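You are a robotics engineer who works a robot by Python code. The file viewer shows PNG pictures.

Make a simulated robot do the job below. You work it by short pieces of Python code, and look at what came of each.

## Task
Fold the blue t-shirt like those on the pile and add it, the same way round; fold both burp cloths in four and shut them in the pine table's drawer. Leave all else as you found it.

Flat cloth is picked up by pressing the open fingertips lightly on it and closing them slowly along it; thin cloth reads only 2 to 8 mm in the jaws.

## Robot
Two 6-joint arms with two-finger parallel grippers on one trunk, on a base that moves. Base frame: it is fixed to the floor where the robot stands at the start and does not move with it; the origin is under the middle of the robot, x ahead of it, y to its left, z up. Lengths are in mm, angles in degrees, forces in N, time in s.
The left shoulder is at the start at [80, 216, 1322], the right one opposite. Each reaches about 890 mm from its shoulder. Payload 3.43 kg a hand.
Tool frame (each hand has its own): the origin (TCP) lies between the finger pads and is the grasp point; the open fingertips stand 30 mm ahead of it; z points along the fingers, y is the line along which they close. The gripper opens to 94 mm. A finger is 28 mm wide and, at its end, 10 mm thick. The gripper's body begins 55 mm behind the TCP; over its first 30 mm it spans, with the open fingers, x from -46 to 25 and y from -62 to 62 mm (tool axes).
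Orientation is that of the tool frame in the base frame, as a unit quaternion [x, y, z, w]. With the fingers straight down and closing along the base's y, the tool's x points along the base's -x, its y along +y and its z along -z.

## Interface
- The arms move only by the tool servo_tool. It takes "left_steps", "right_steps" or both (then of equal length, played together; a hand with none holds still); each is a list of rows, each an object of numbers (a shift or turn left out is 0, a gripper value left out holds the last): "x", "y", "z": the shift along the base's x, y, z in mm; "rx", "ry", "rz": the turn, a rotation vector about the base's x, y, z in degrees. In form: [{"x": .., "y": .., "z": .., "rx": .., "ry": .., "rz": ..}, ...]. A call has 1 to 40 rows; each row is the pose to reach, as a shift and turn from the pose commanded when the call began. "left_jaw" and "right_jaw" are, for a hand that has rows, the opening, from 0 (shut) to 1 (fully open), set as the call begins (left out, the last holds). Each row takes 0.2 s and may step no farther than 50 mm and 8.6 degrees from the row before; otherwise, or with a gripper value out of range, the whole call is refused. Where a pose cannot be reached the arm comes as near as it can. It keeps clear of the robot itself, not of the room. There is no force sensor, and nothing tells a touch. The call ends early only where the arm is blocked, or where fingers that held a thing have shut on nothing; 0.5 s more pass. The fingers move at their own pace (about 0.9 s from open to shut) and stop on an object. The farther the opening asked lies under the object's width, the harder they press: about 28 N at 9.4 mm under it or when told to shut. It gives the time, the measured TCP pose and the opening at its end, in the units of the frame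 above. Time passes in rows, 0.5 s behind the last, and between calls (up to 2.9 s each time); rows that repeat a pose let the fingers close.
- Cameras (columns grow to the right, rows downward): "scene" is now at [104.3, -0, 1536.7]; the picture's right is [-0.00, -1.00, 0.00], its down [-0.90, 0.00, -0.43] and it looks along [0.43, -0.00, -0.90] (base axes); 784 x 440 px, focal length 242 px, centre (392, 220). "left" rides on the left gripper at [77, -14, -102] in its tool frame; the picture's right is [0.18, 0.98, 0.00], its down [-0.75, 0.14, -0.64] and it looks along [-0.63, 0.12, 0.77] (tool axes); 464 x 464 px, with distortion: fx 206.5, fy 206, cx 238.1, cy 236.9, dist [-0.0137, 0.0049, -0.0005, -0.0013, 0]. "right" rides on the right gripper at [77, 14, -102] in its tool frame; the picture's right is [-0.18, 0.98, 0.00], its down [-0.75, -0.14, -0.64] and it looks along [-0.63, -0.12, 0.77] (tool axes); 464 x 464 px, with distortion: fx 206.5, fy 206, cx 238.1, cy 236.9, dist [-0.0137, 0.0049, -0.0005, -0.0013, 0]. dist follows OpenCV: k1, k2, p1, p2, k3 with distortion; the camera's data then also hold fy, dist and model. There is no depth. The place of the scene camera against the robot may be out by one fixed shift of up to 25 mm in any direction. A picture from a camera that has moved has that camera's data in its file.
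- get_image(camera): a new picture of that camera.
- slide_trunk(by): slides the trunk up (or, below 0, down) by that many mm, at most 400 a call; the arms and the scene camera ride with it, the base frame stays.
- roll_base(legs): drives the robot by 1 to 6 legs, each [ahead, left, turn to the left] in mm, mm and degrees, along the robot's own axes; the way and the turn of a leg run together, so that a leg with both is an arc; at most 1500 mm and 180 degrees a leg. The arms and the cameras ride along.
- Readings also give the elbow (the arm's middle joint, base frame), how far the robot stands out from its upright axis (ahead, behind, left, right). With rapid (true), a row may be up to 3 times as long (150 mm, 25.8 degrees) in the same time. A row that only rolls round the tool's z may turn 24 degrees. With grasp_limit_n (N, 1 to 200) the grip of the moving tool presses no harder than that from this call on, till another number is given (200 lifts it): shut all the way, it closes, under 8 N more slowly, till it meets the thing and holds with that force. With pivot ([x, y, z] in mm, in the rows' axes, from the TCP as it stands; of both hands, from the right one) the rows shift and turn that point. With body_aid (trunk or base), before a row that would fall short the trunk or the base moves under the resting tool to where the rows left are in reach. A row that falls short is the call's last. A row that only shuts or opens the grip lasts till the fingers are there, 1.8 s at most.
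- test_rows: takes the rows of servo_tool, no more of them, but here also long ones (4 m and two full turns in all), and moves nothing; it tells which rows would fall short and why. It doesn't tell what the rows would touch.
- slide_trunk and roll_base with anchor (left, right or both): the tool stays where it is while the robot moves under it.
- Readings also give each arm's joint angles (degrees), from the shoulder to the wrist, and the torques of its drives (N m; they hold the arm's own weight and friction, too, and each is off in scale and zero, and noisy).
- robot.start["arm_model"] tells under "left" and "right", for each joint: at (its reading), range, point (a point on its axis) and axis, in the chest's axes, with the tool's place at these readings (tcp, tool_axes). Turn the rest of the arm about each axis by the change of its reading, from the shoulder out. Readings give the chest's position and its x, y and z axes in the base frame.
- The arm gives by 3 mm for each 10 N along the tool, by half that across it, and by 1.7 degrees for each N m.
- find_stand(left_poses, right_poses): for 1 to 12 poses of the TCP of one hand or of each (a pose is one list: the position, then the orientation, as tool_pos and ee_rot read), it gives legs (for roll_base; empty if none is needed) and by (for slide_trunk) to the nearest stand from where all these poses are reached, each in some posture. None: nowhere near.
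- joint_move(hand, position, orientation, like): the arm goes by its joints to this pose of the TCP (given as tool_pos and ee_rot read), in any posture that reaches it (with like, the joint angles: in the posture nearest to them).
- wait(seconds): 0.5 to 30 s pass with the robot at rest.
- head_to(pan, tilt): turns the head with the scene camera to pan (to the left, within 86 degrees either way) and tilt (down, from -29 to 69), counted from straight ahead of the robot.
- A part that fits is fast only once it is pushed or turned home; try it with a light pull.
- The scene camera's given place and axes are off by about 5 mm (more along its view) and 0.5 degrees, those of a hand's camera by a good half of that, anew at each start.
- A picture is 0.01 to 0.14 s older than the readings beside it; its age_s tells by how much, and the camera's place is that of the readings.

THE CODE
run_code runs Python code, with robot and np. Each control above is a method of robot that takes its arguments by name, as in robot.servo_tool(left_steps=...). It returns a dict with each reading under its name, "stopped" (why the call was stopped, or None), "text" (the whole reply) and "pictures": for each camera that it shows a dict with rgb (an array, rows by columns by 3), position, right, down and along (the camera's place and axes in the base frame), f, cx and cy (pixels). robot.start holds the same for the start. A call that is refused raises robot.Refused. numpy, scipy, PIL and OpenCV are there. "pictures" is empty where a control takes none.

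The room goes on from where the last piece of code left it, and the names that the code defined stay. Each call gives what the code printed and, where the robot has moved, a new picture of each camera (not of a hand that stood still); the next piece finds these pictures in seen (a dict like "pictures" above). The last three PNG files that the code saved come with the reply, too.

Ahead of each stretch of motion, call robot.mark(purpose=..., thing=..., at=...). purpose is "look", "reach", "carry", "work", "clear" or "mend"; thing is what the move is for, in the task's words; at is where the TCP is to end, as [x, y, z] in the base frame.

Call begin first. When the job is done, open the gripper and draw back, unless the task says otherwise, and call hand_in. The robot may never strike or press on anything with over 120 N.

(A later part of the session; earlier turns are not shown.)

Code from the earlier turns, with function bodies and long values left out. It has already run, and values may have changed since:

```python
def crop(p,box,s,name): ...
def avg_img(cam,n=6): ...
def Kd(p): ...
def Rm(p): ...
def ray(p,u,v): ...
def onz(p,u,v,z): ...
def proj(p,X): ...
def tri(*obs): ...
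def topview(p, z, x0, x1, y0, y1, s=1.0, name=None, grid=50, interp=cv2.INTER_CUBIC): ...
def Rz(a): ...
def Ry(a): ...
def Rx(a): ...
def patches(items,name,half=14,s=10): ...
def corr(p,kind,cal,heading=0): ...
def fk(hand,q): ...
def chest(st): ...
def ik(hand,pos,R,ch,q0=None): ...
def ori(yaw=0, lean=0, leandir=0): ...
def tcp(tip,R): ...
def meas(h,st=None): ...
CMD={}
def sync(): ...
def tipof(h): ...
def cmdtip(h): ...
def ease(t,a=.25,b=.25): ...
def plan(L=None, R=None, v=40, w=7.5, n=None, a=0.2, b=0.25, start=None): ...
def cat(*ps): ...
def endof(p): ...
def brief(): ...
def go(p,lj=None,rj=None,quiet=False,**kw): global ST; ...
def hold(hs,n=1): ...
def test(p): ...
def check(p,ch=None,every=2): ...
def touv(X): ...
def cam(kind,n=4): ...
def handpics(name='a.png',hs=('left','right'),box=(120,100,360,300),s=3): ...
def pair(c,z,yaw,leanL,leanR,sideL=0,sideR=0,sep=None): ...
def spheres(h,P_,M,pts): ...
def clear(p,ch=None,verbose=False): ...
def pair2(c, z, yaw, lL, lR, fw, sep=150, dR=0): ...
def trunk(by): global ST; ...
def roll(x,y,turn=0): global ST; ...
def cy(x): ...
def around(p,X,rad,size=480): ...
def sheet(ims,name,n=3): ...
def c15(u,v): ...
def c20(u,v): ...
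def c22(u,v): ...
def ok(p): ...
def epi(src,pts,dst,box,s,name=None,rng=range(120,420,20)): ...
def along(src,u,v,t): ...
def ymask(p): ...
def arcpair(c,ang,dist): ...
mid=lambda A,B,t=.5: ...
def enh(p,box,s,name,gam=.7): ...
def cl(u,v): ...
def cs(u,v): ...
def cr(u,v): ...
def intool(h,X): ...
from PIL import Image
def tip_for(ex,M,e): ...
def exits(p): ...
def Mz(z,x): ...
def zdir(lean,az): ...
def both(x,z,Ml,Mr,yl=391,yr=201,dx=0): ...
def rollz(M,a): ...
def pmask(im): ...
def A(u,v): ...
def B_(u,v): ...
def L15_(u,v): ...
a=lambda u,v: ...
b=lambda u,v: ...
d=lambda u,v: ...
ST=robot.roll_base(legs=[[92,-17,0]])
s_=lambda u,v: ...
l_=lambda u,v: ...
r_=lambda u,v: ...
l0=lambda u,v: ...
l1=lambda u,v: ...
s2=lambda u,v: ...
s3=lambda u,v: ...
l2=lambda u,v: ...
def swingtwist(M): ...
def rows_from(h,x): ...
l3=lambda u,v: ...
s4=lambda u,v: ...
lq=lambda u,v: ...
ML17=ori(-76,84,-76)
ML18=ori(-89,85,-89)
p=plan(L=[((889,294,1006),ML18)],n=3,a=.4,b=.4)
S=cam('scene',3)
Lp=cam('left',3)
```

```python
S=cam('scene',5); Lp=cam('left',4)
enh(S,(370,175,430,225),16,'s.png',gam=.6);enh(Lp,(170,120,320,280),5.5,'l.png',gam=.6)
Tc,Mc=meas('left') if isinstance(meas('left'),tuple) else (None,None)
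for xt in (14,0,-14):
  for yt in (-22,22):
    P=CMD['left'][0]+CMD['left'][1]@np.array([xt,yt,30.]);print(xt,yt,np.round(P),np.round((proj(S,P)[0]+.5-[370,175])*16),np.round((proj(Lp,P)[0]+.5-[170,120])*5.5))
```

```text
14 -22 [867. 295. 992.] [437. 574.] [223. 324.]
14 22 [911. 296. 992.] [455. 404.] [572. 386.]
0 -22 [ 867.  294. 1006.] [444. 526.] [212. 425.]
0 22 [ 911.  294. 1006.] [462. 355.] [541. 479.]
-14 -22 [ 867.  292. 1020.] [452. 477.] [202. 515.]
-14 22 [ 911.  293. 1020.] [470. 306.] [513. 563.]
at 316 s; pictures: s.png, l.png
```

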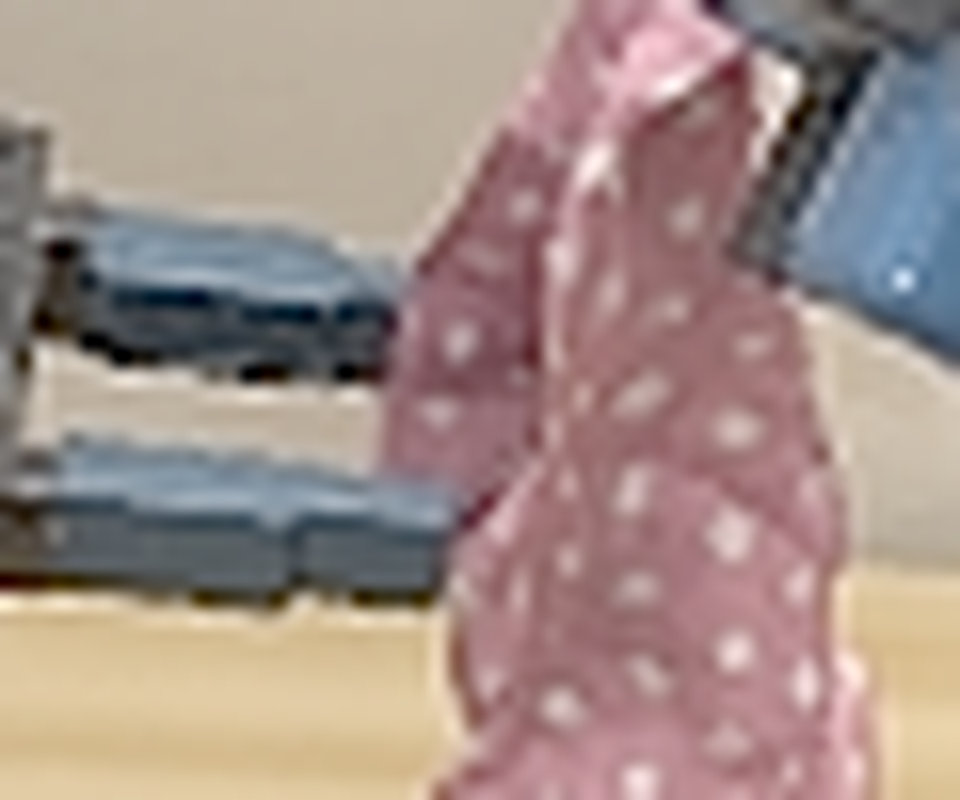

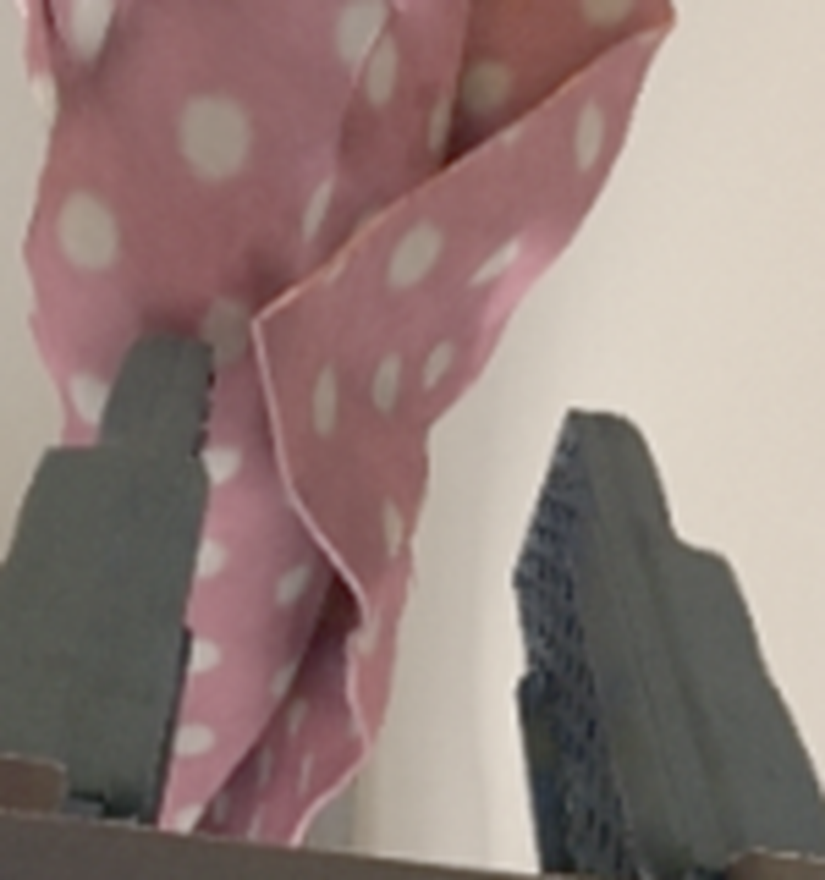

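```python
p=cat(hold(['left'],2),plan(L=[((890,290,1003),ML18)],n=3,a=.4,b=.4))
go(p,lj=0,grasp_limit_n=25)
S=cam('scene',3); Lp=cam('left',3)
enh(S,(370,175,430,225),16,'s.png',gam=.6);enh(Lp,(170,120,320,280),5.5,'l.png',gam=.6)
```

```text
t 318.3 stopped None chest [290.4, 252.2, 1306.2]
  left tip [ 889.4  290.1 1003.5] cmd [ 890.  290. 1003.] w 2.0 q [5.1, 27.9, 0.0, 72.6, 85.9, -95.7, -80.0] tq [0.16, 16.97, 0.57, 5.54, 1.24, 0.24, 0.02] elbow [567.0, 490.0, 1003.0]
  right tip [ 859.8  245.4 1155.6] cmd [ 860.  245. 1155.] w 2.0 q [-21.0, 28.2, 0.0, 133.5, 2.8, -108.0, -52.8] tq [-0.16, 15.13, -0.04, 4.39, 0.01, 0.94, -0.03] elbow [563.0, 114.0, 1005.0]
at 319 s; pictures: scene, left, s.png, l.png
```

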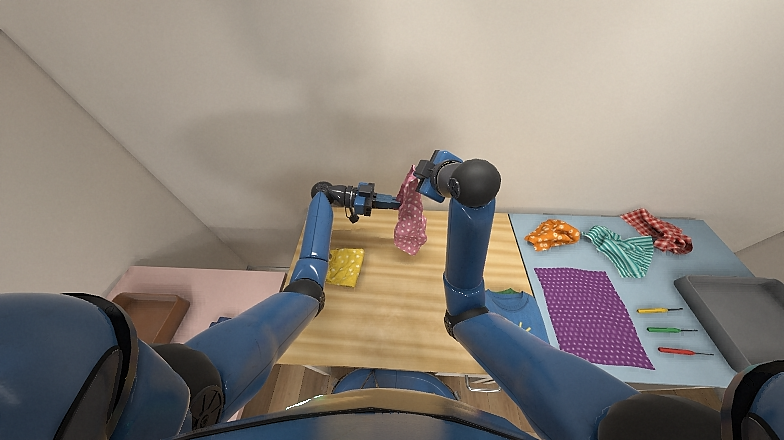

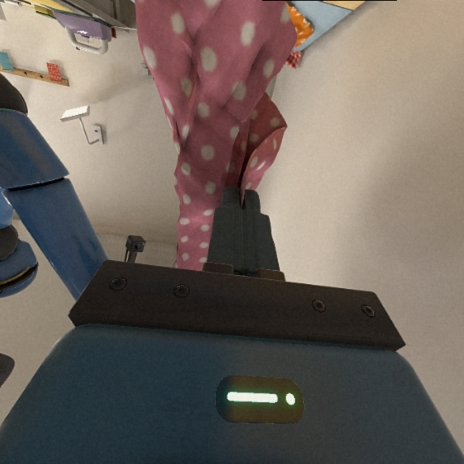

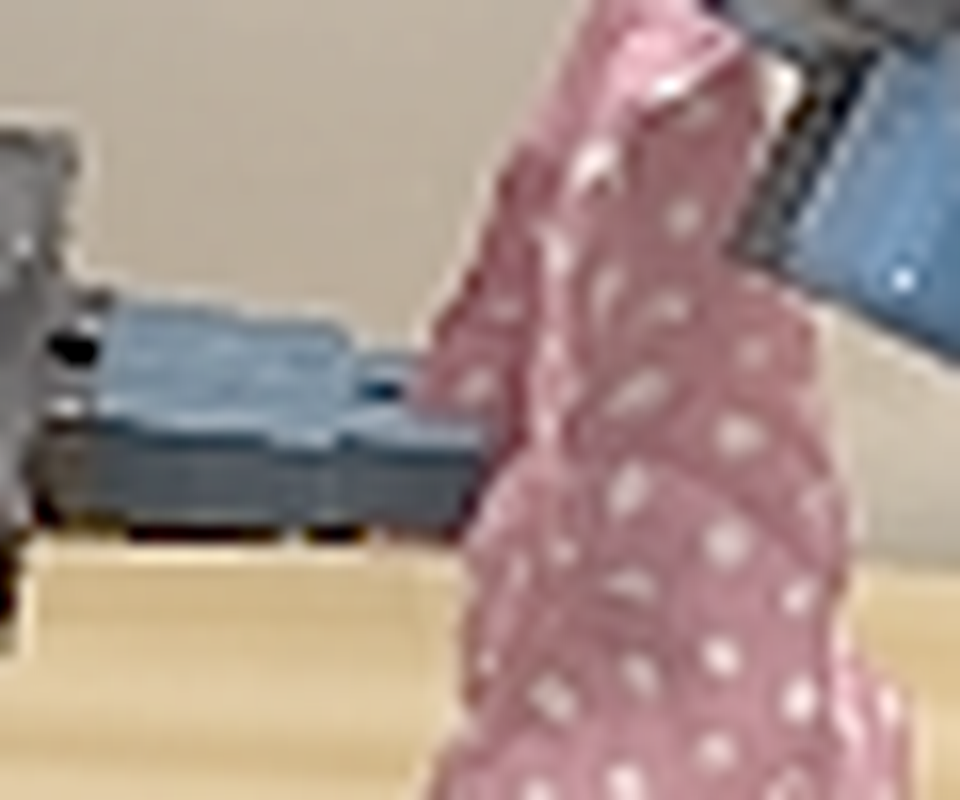

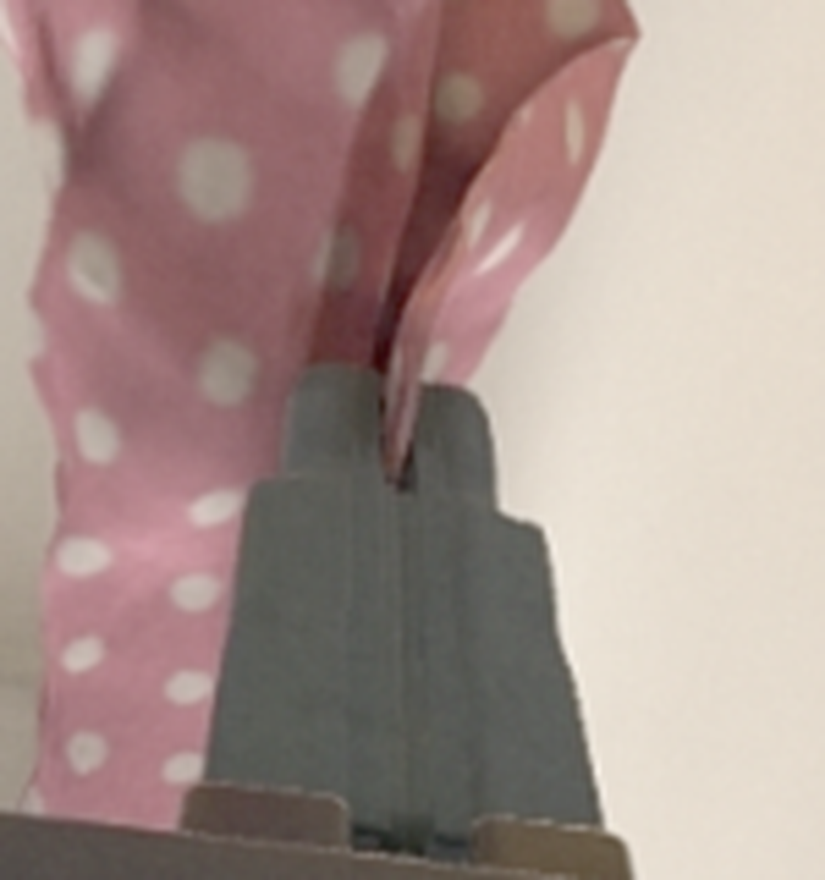

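```python
eL=np.array([-14,0,17.]);eR=np.array([-14,0,15.])
xL0=CMD['left'][0]+CMD['left'][1]@eL; xR0=CMD['right'][0]+CMD['right'][1]@eR
D0=np.linalg.norm(xL0-xR0);print(xL0,xR0,D0)
MLs=ori(-90,54,-8);MRs=ori(90,54,8)
ML0=CMD['left'][1];MR0=CMD['right'][1]
xL1=np.array([800,322,1085.]);D1=176;xR1=xL1-[0,D1,0]
d0n=(xR0-xL0)/D0;d1n=np.array([0,-1,0.]);om=np.arccos(d0n@d1n);Ls=[];Rs=[]
for t in [.25,.5,.75,1]:
    dn=(np.sin((1-t)*om)*d0n+np.sin(t*om)*d1n)/np.sin(om)
    c_=(xL0+xR0)/2*(1-t)+(xL1+xR1)/2*t;D=D0+(D1-D0)*t
    Ml=mid(ML0,MLs,t);Mr=mid(MR0,MRs,t)
    Ls.append((tip_for(c_-dn*D/2,Ml,eL),Ml));Rs.append((tip_for(c_+dn*D/2,Mr,eR),Mr))
p=plan(L=Ls,R=Rs,v=24,w=6.5,a=.3,b=.35)
print([round(np.linalg.norm(a-b)) for a,b in exits(p)]);clear(p);check(p,every=5)
if ok(p):
    robot.mark(purpose='work',thing='pink burp cloth: spread it between both hands',at=[float(x) for x in p['left'][-1][0]])
    go(p)
    S=cam('scene',3); Lp=cam('left',3); Rp=cam('right',3)
    c=enh(S,(330,150,500,310),6,'s.png')
    Image.fromarray(Rp['rgb'].astype('uint8')).resize((928,928),Image.LANCZOS).save('r.png')
    Image.fromarray(Lp['rgb'].astype('uint8')).resize((928,928),Image.LANCZOS).save('l.png')
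```

```text
[ 889.8  301.7 1018.1] [ 848.9  252.  1170.8] 165.72779144552587
[166, 166, 166, 166, 167, 168, 169, 169, 170, 171, 171, 173, 173, 173, 173, 174, 174, 175, 175, 176, 176]
arm gap [144, 144, 145, 146, 148, 150, 153, 155, 158, 160, 155, 150, 146, 140, 134, 130, 127, 125, 123, 122, 122]
over table [146, 149, 154, 161, 171, 166, 161, 156, 152, 149, 146, 144, 142, 140, 139, 138, 136, 135, 134, 133, 133]
left 0 [ 889.  320. 1006.] q [  5.  28.   0.  73.  86. -96. -80.] err 0.0 elbow [ 568.  491. 1003.]
left 5 [ 872.  333. 1016.] q [  6.  22.   0.  93.  72. -94. -76.] err 0.0 elbow [534. 489. 983.]
left 10 [ 837.  347. 1046.] q [  1.  14.   0. 122.  42. -95. -71.] err 0.0 elbow [490. 473. 964.]
left 15 [ 801.  342. 1080.] q [-15.  10.   0. 139.   4. -98. -73.] err 0.0 elbow [461. 445. 956.]
left 20 [ 787.  338. 1093.] q [-24.   9.   0. 142. -12. -98. -75.] err 0.0 elbow [452. 433. 954.]
right 0 [ 838.  234. 1172.] q [ -21.   28.    0.  134.    3. -108.  -53.] err 0.0 elbow [ 562.  114. 1003.]
right 5 [ 826.  206. 1164.] q [ -19.   25.    0.  137.    2. -109.  -59.] err 0.0 elbow [550. 102. 994.]
right 10 [ 808.  164. 1139.] q [ -16.   18.    0.  142.   -1. -108.  -68.] err 0.0 elbow [516.  80. 974.]
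right 15 [ 794.  137. 1106.] q [ -14.   10.    0.  145.   -4. -101.  -76.] err 0.0 elbow [469.  64. 956.]
right 20 [ 789.  130. 1092.] q [-14.   6.   0. 145.  -6. -98. -78.] err 0.0 elbow [448.  59. 950.]
t 323.9 stopped None chest [290.3, 252.2, 1306.2]
  left tip [ 810.7  333.8 1075.9] cmd [ 811.2  334.4 1075.8] w 2.0 q [-23.6, 8.9, 0.0, 142.3, -11.5, -98.1, -74.9] tq [1.33, 9.29, 0.43, 4.4, -0.49, 0.93, -0.05] elbow [452.0, 433.0, 954.0]
  right tip [ 812.4  133.8 1075. ] cmd [ 812.8  133.8 1074.6] w 2.0 q [-14.6, 6.6, 0.0, 145.4, -6.2, -98.3, -78.3] tq [0.86, 8.77, 0.03, 5.14, -0.4, 0.96, -0.09] elbow [449.0, 59.0, 951.0]
at 325 s; pictures: scene, right, left, s.png, r.png, l.png
```

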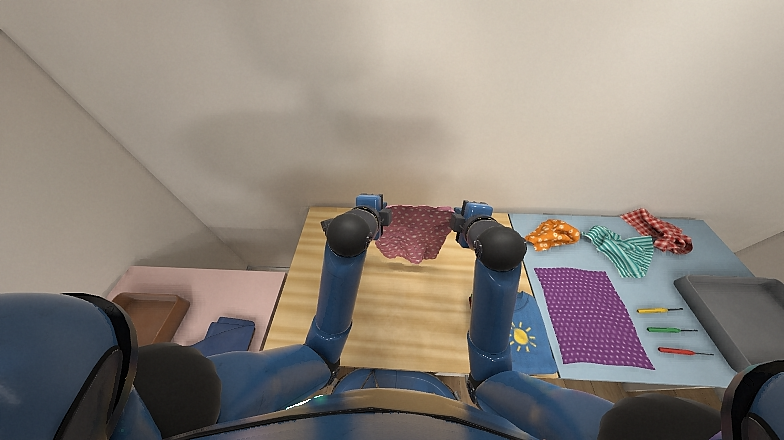

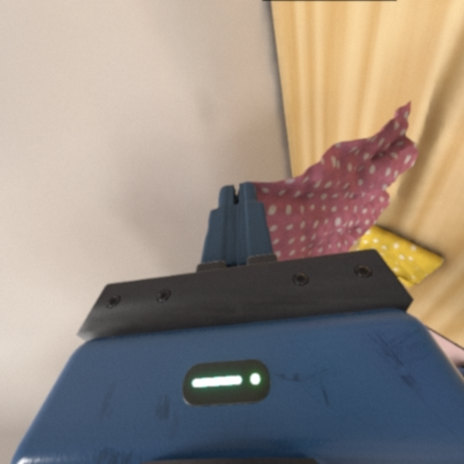

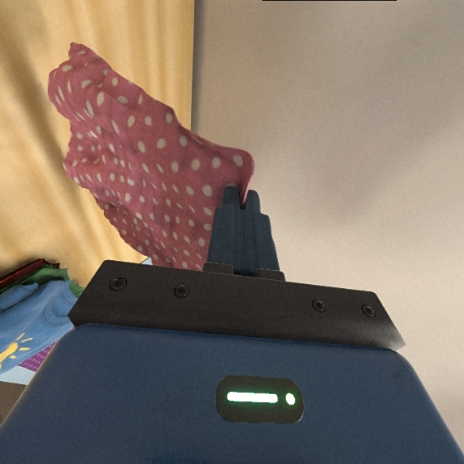

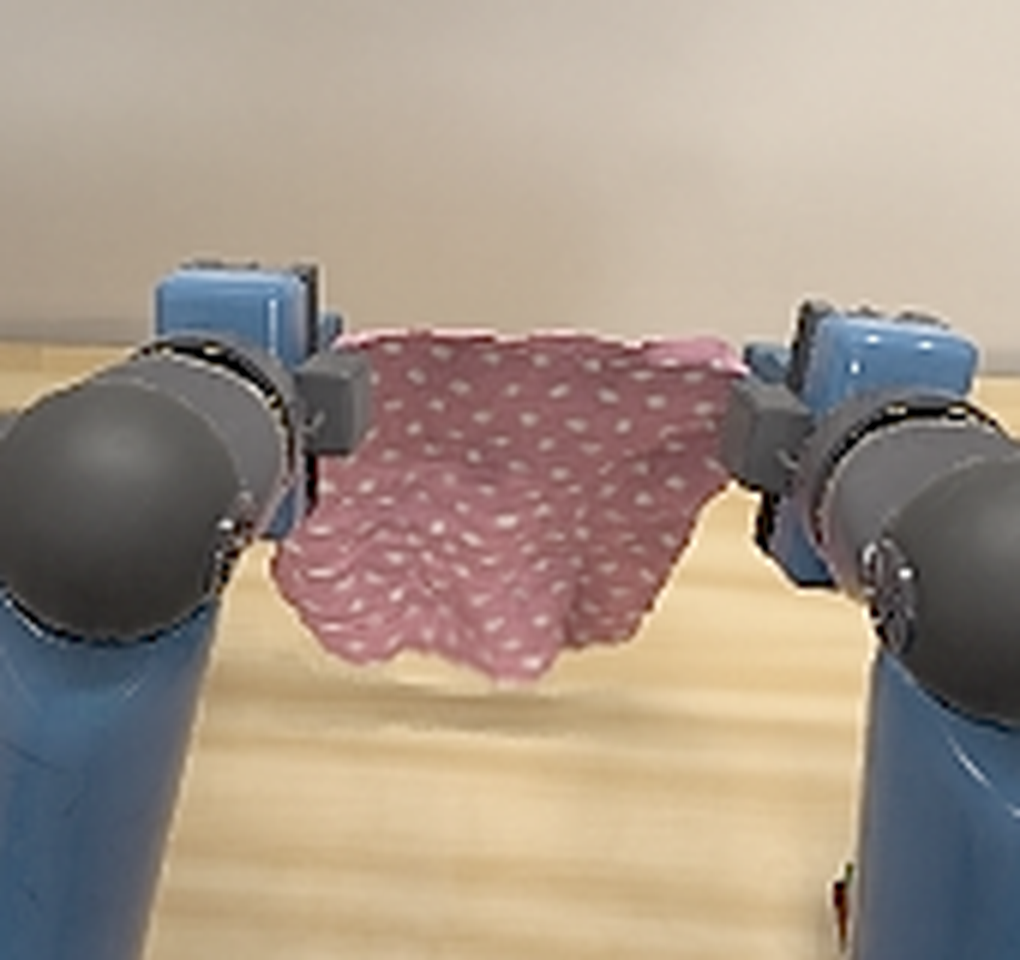

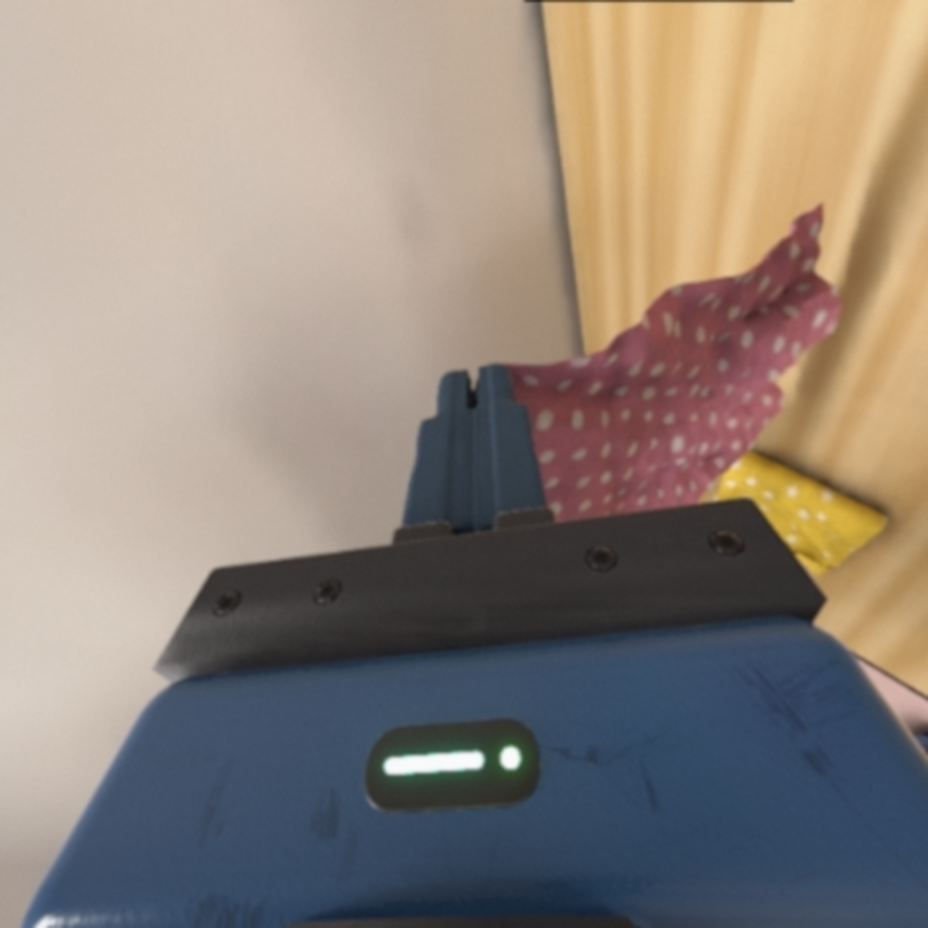

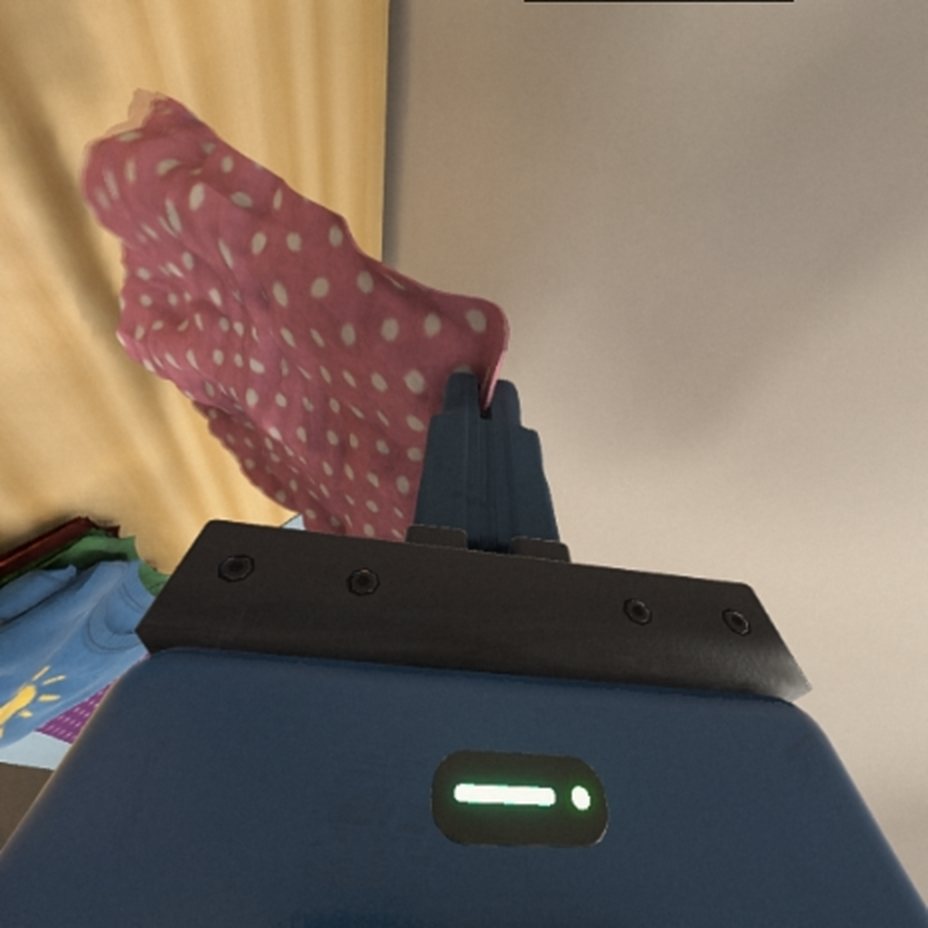

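```python
S=cam('scene',6); Lp=cam('left',4); Rp=cam('right',4)
enh(S,(368,195,468,275),11,'s.png',gam=.6);enh(Lp,(30,30,270,280),4,'l.png',gam=.6);enh(Rp,(230,90,430,275),5,'r.png',gam=.6)
```

```text
at 327 s; pictures: s.png, l.png, r.png
```

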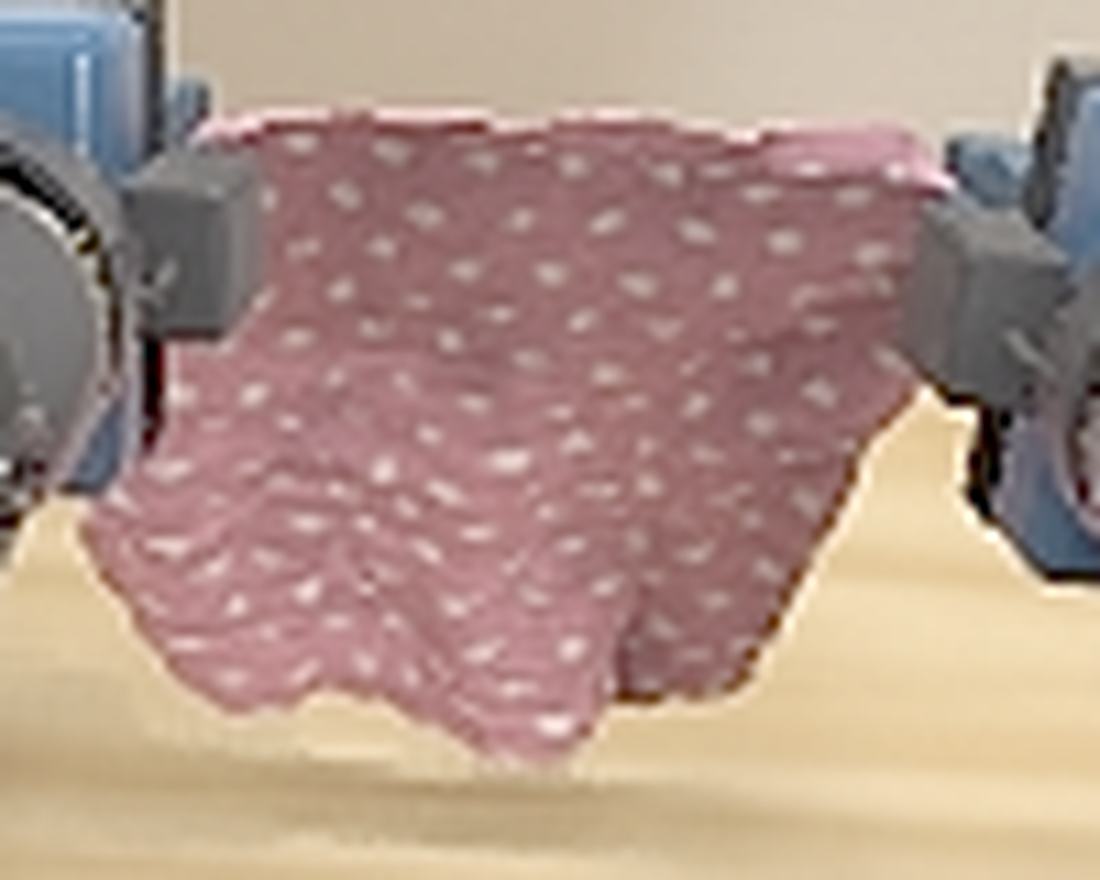

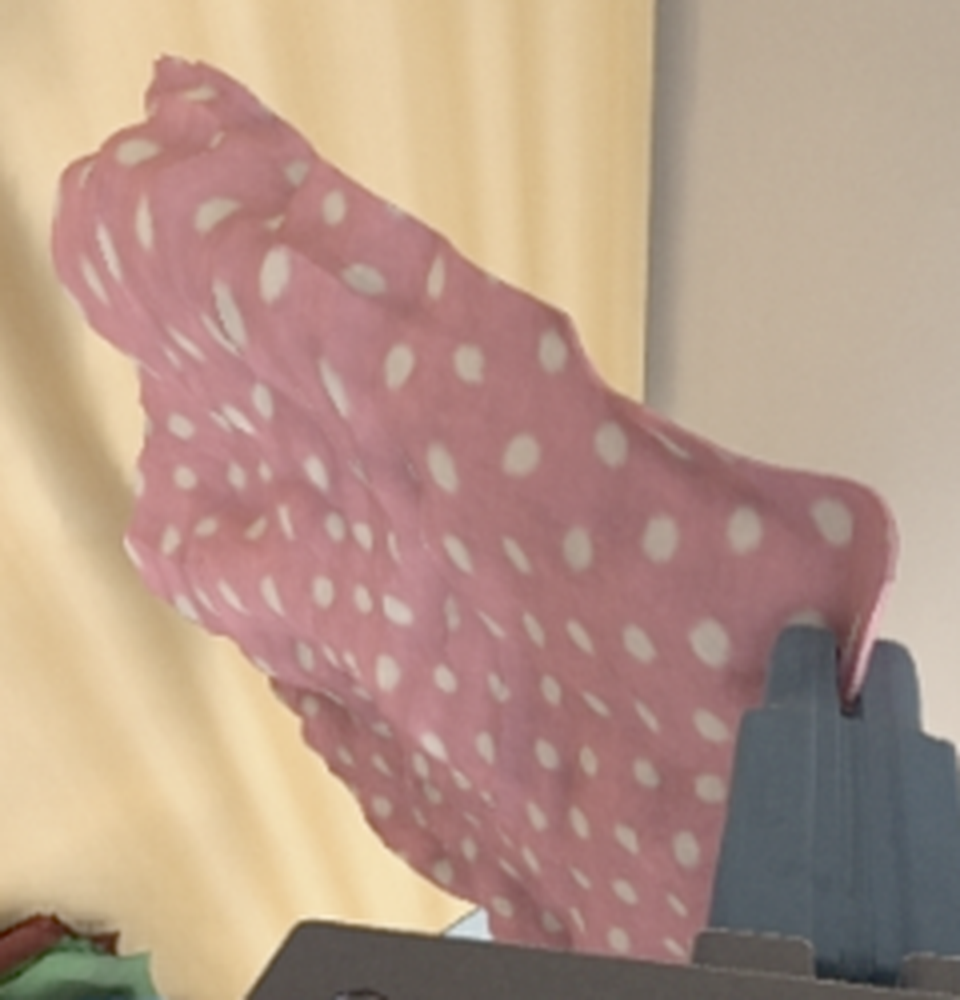

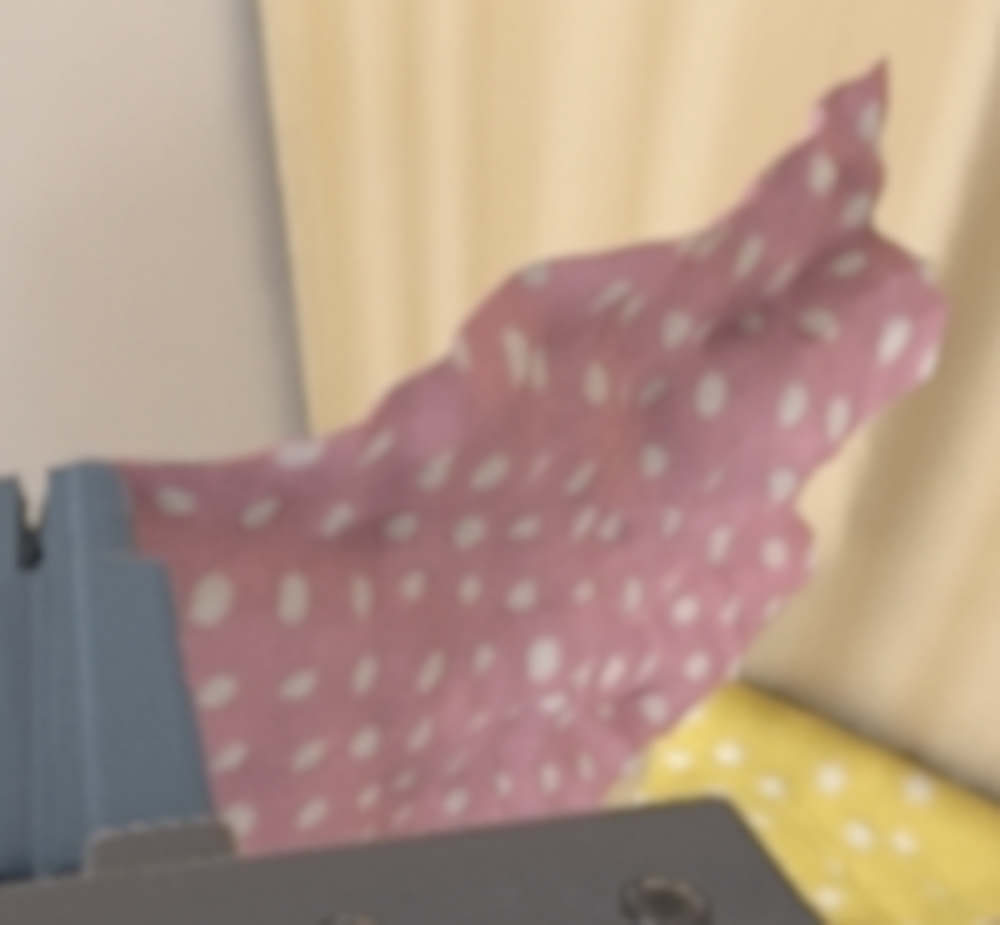

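```python
s5=lambda u,v:(S,368+u/11-.5,195+v/11-.5);l5=lambda u,v:(Lp,30+u/4-.5,30+v/4-.5);r5=lambda u,v:(Rp,230+u/5-.5,90+v/5-.5)
print('left corner',tri(l5(163,55),s5(82,520)))
print('left lobe',tri(l5(55,230),s5(235,712)))
print('mid lobe',tri(l5(127,545),s5(540,758)),tri(r5(945,300),s5(540,758)),tri(r5(945,300),l5(127,545)))
print('right corner',tri(r5(885,58),s5(745,685)),tri(r5(885,58),s5(790,600)),[np.round(along(*r5(885,58),r)) for r in (320,340,360)])
print(proj(Lp,tri(r5(885,58),s5(745,685))[0]))
```

```text
left corner (array([818.1, 366.1, 868.3]), [7.2, 7.2])
left lobe (array([800.9, 314.7, 799.8]), [1.1, 1.1])
mid lobe (array([790.4, 218.5, 802. ]), [4.4, 4.4]) (array([791.2, 216.8, 808.2]), [0.4, 0.4]) (array([789.8, 220.1, 800.7]), [3.0, 3.0])
right corner (array([815.4, 155.6, 824.4]), [0.2, 0.2]) (array([808.6, 145.1, 870. ]), [9.9, 9.9]) [array([807., 148., 847.]), array([814., 154., 829.]), array([820., 160., 811.])]
[[101.9 202.8]]
at 327 s; pictures: none, as the robot has not moved
```

```python
def bothp(x,z,lean,yl=334,yr=150,tw=0):
    Ml=ori(-90,lean,-tw);Mr=ori(90,lean,tw)
    return (tip_for((x,yl,z),Ml,eL),Ml),(tip_for((x,yr,z),Mr,eR),Mr)
WW=[bothp(880,1084,52,331,149,4),bothp(928,1064,50),bothp(905,1030,48),bothp(812,968,44),bothp(705,895,36)]
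p=plan(L=[w[0] for w in WW],R=[w[1] for w in WW],v=26,w=6,a=.2,b=.22)
print(len(p['left']));clear(p);check(p,every=6)
if ok(p):
    robot.mark(purpose='work',thing='pink burp cloth: lay its lower half flat on the table',at=[float(x) for x in p['right'][-1][0]])
    go(p)
    S=cam('scene',4); Lp=cam('left',3); Rp=cam('right',3)
    topview(S,764,640,960,80,420,3,'s.png')
    Image.fromarray(Rp['rgb'].astype('uint8')).resize((928,928),Image.LANCZOS).save('r.png')
    Image.fromarray(Lp['rgb'].astype('uint8')).resize((928,928),Image.LANCZOS).save('l.png')
```

```text
21
arm gap [122, 122, 122, 122, 120, 116, 110, 108, 108, 108, 108, 108, 108, 108, 108, 108, 108, 108, 108, 108, 108]
over table [134, 135, 139, 144, 151, 160, 166, 161, 152, 144, 137, 132, 128, 152, 149, 162, 159, 157, 161, 157, 155]
left 0 [ 790.  338. 1093.] q [-24.   9.   0. 142. -12. -98. -75.] err 0.0 elbow [454. 433. 955.]
left 6 [ 913.  348. 1079.] q [-18.  23.   0. 118. -13. -92. -79.] err 0.0 elbow [535. 417. 988.]
left 12 [810. 348. 986.] q [-23.   4.   0. 128. -15. -90. -74.] err 0.0 elbow [425. 446. 948.]
left 18 [704. 348. 915.] q [-30. -13.   0. 134. -17. -89. -65.] err 0.0 elbow [329. 490. 945.]
left 20 [695. 348. 909.] q [-31. -14.   0. 134. -17. -88. -64.] err 0.0 elbow [322. 495. 946.]
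right 0 [ 792.  131. 1092.] q [-14.   7.   0. 145.  -6. -98. -79.] err 0.0 elbow [451.  59. 951.]
right 6 [ 914.  136. 1078.] q [-13.  22.   0. 120. -10. -92. -81.] err 0.0 elbow [537.  79. 983.]
right 12 [811. 136. 985.] q [-17.   2.   0. 130. -13. -89. -76.] err 0.0 elbow [421.  54. 946.]
right 18 [705. 136. 913.] q [-24. -16.   0. 136. -15. -87. -69.] err 0.0 elbow [318.  12. 947.]
right 20 [696. 136. 907.] q [-25. -17.   0. 136. -15. -86. -68.] err 0.0 elbow [311.   7. 949.]
t 331.8 stopped None chest [290.3, 252.2, 1306.2]
  left tip [712.5 345.8 885.5] cmd [712.6 348.  884.5] w 2.0 q [-31.5, -14.2, 0.0, 134.6, -17.2, -87.8, -64.0] tq [2.44, 2.24, 0.61, 5.74, -1.98, -0.12, -0.01] elbow [320.0, 496.0, 946.0]
  right tip [713.9 137.2 883.7] cmd [713.8 136.  882.9] w 2.0 q [-24.8, -17.0, 0.0, 136.6, -14.5, -86.2, -68.0] tq [2.34, 2.12, 0.29, 6.66, -1.8, -0.05, -0.03] elbow [310.0, 7.0, 949.0]
at 332 s; pictures: scene, right, left, s.png, r.png, l.png
```

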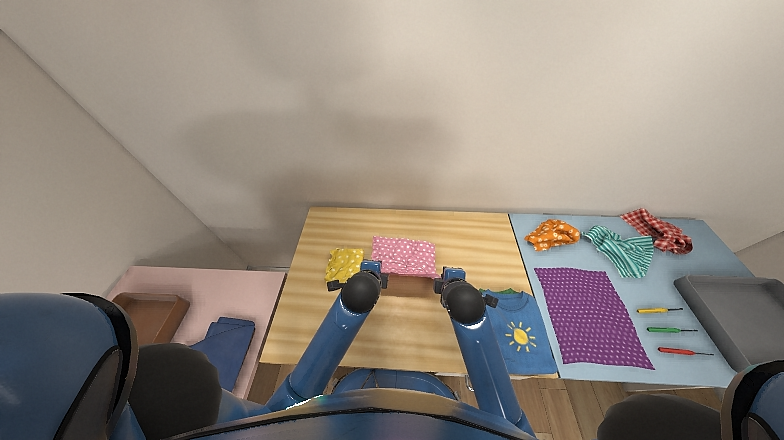

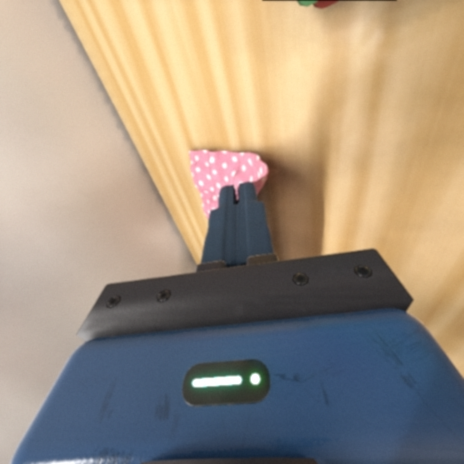

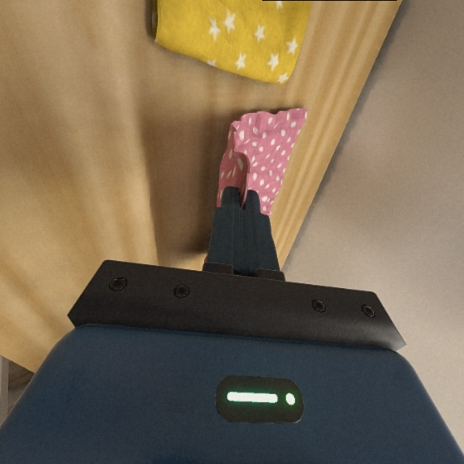

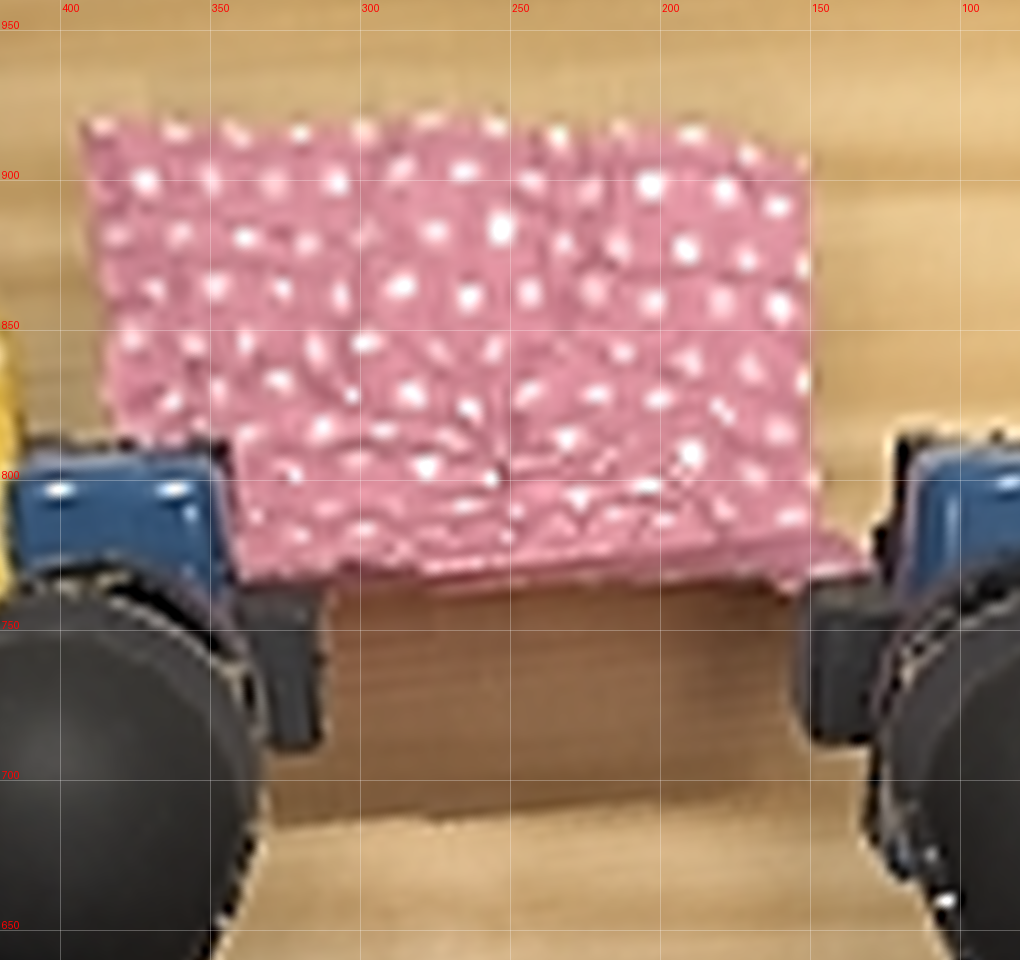

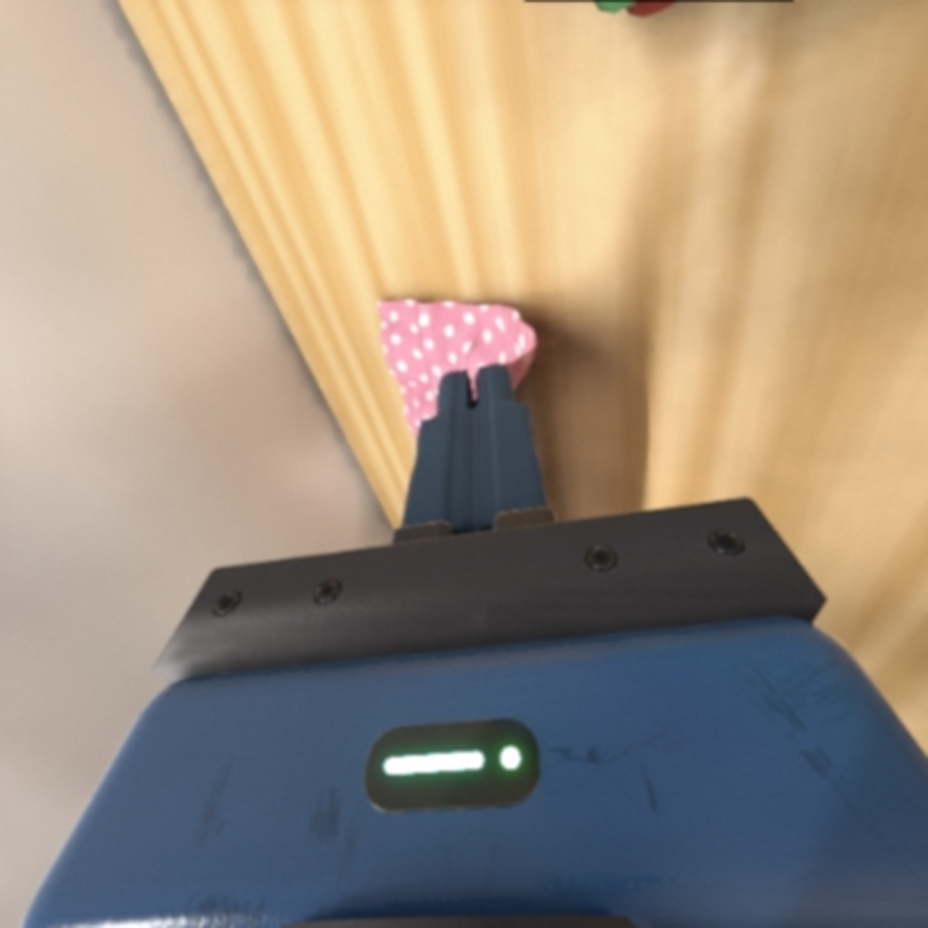

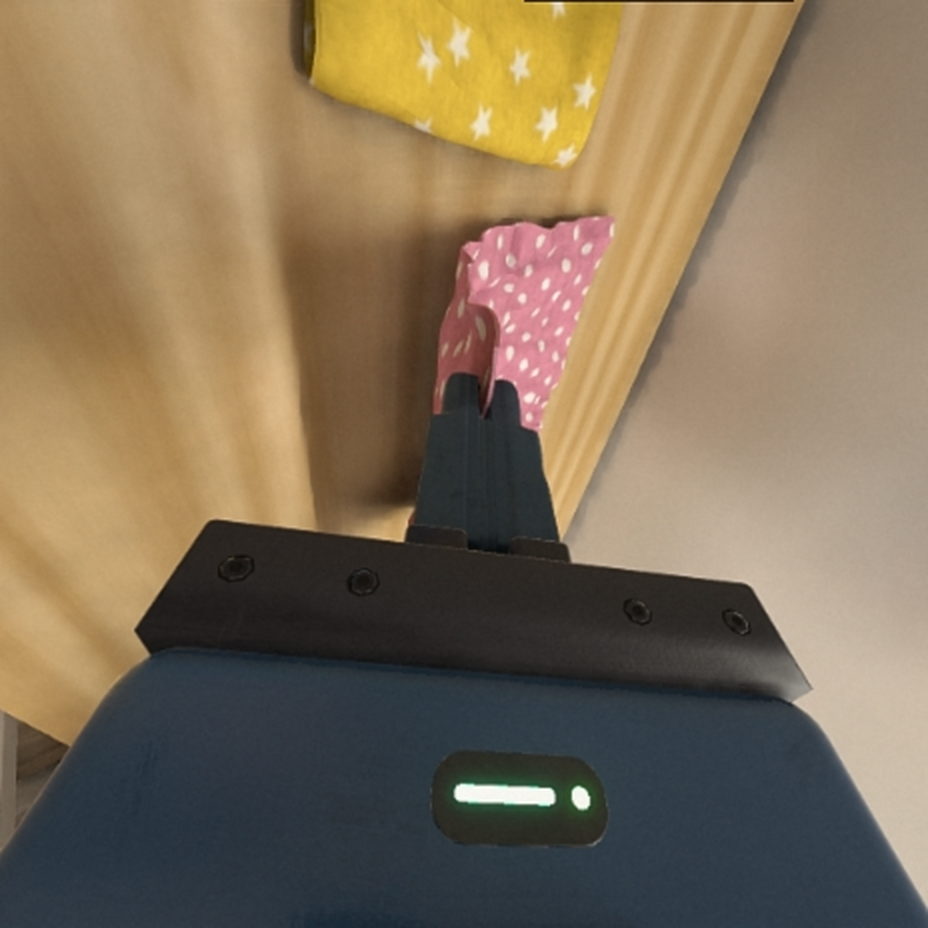

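```python
import inspect
print(cmdtip('left'),cmdtip('right'))
print(tipof('left'),tipof('right'))
S=cam('scene'); L=cam('left'); R=cam('right')
Image.fromarray(S['rgb']).save('s.png');Image.fromarray(L['rgb']).save('l.png');Image.fromarray(R['rgb']).save('r.png')
```

```text
(array([712.6, 348. , 884.5]), array([[-0. ,  0.8,  0.6],
       [ 1. ,  0. ,  0. ],
       [ 0. ,  0.6, -0.8]])) (array([713.8, 136. , 882.9]), array([[-0. , -0.8,  0.6],
       [-1. ,  0. , -0. ],
       [ 0. , -0.6, -0.8]]))
[712.5 345.8 885.5] [713.9 137.2 883.7]
at 332 s; pictures: s.png, l.png, r.png
```

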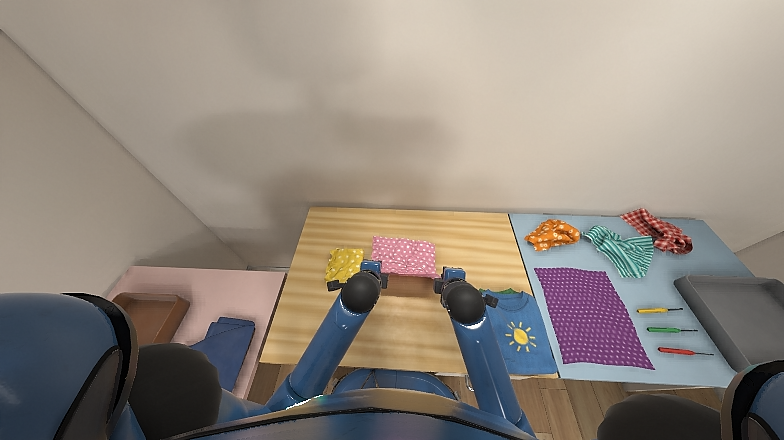

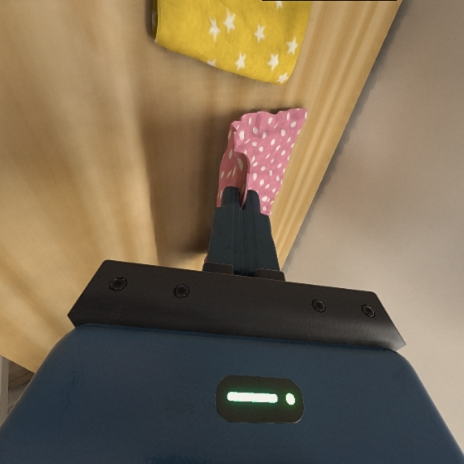

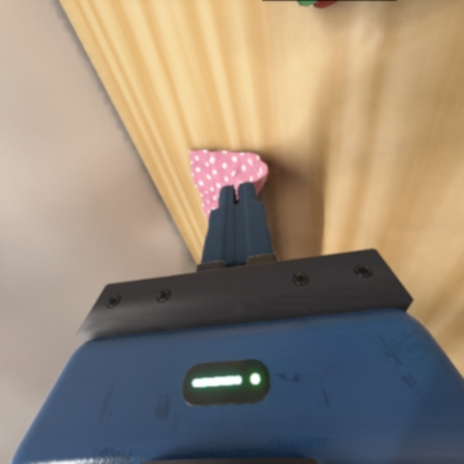

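```python
topview(S,761,650,1000,60,600,s=1.6,name='a.png')
topview(L,761,650,1000,200,600,s=2,name='b.png')
topview(R,761,650,1000,0,350,s=2,name='c.png')
print(ST['left_joint angles'],ST['right_joint angles'])
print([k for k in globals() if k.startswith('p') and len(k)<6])
```

```text
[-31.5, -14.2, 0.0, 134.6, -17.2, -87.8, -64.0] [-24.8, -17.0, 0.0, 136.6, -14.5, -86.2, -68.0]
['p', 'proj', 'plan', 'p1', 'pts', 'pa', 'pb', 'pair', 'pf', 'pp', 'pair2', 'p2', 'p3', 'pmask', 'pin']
at 332 s; pictures: a.png, b.png, c.png
```

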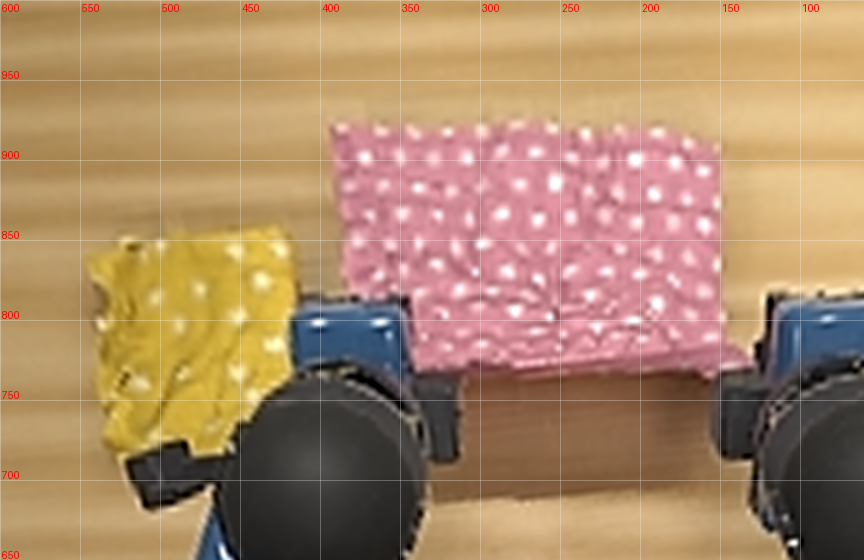

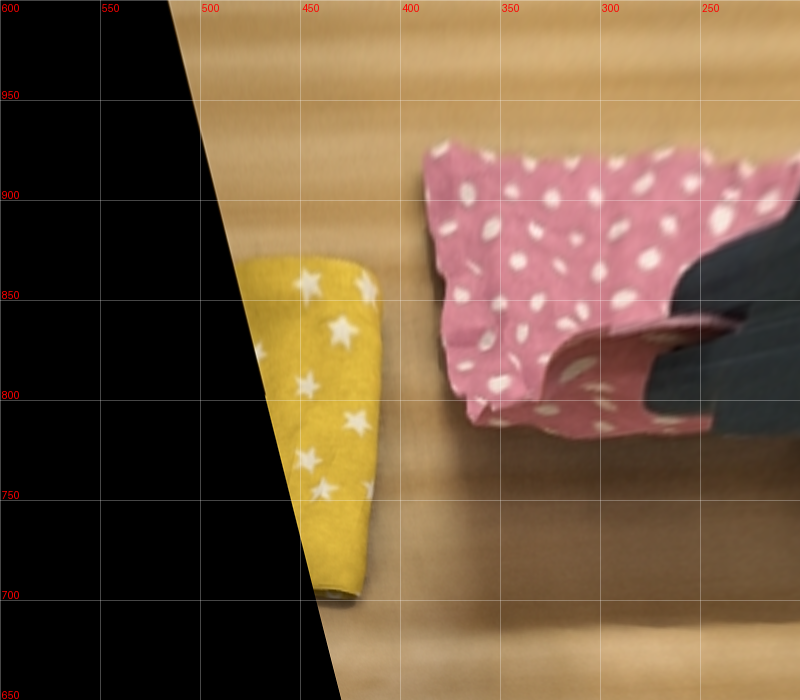

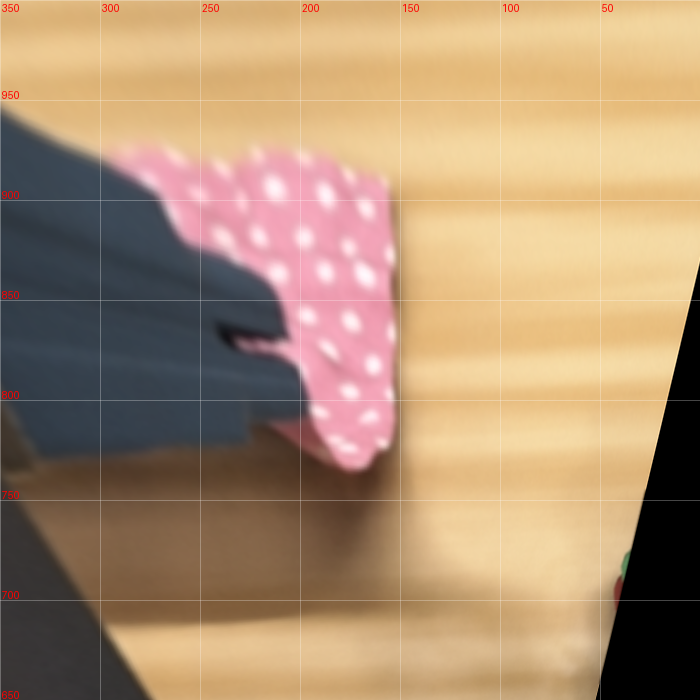

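```python
Lw=[((742,356,875),ori(-90,29,0)),((775,364,866),ori(-90,20,0)),((830,370,842),ori(-90,10,0)),((872,372,803),ori(-90,3,0)),((895,372,772),ori(-90,0,0))]
Rw=[((740,150,873),ori(90,29,0)),((771,159,864),ori(90,20,0)),((824,165,840),ori(90,10,0)),((863,167,802),ori(90,3,0)),((883,167,772),ori(90,0,0))]
p=plan(L=Lw,R=Rw,v=22,w=5)
print(len(p['left']),ok(p))
check(p,every=5)
```

```text
14 True
left 0 [699. 349. 908.] q [-30. -13.   0. 134. -16. -89. -65.] err 0.0 elbow [326. 492. 945.]
left 5 [790. 367. 886.] q [ -16.    8.    0.  112.   -4. -105.  -76.] err 0.0 elbow [453. 445. 953.]
left 10 [878. 372. 825.] q [ -12.   27.    0.   76.   -0. -100.  -79.] err 0.0 elbow [558. 432. 999.]
left 13 [895. 372. 802.] q [-11.  31.   0.  64.  -0. -95. -80.] err 0.0 elbow [ 581.  430. 1015.]
right 0 [699. 138. 906.] q [-25. -16.   0. 136. -14. -87. -68.] err 0.0 elbow [317.  10. 948.]
right 5 [785. 162. 884.] q [ -18.    8.    0.  113.   -5. -106.  -73.] err 0.0 elbow [453.  66. 952.]
right 10 [868. 167. 824.] q [ -14.   25.    0.   78.   -1. -101.  -75.] err 0.0 elbow [553.  86. 993.]
right 13 [883. 167. 802.] q [-13.  29.   0.  68.  -0. -97. -76.] err 0.0 elbow [ 573.   89. 1006.]
at 332 s; pictures: scene
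```

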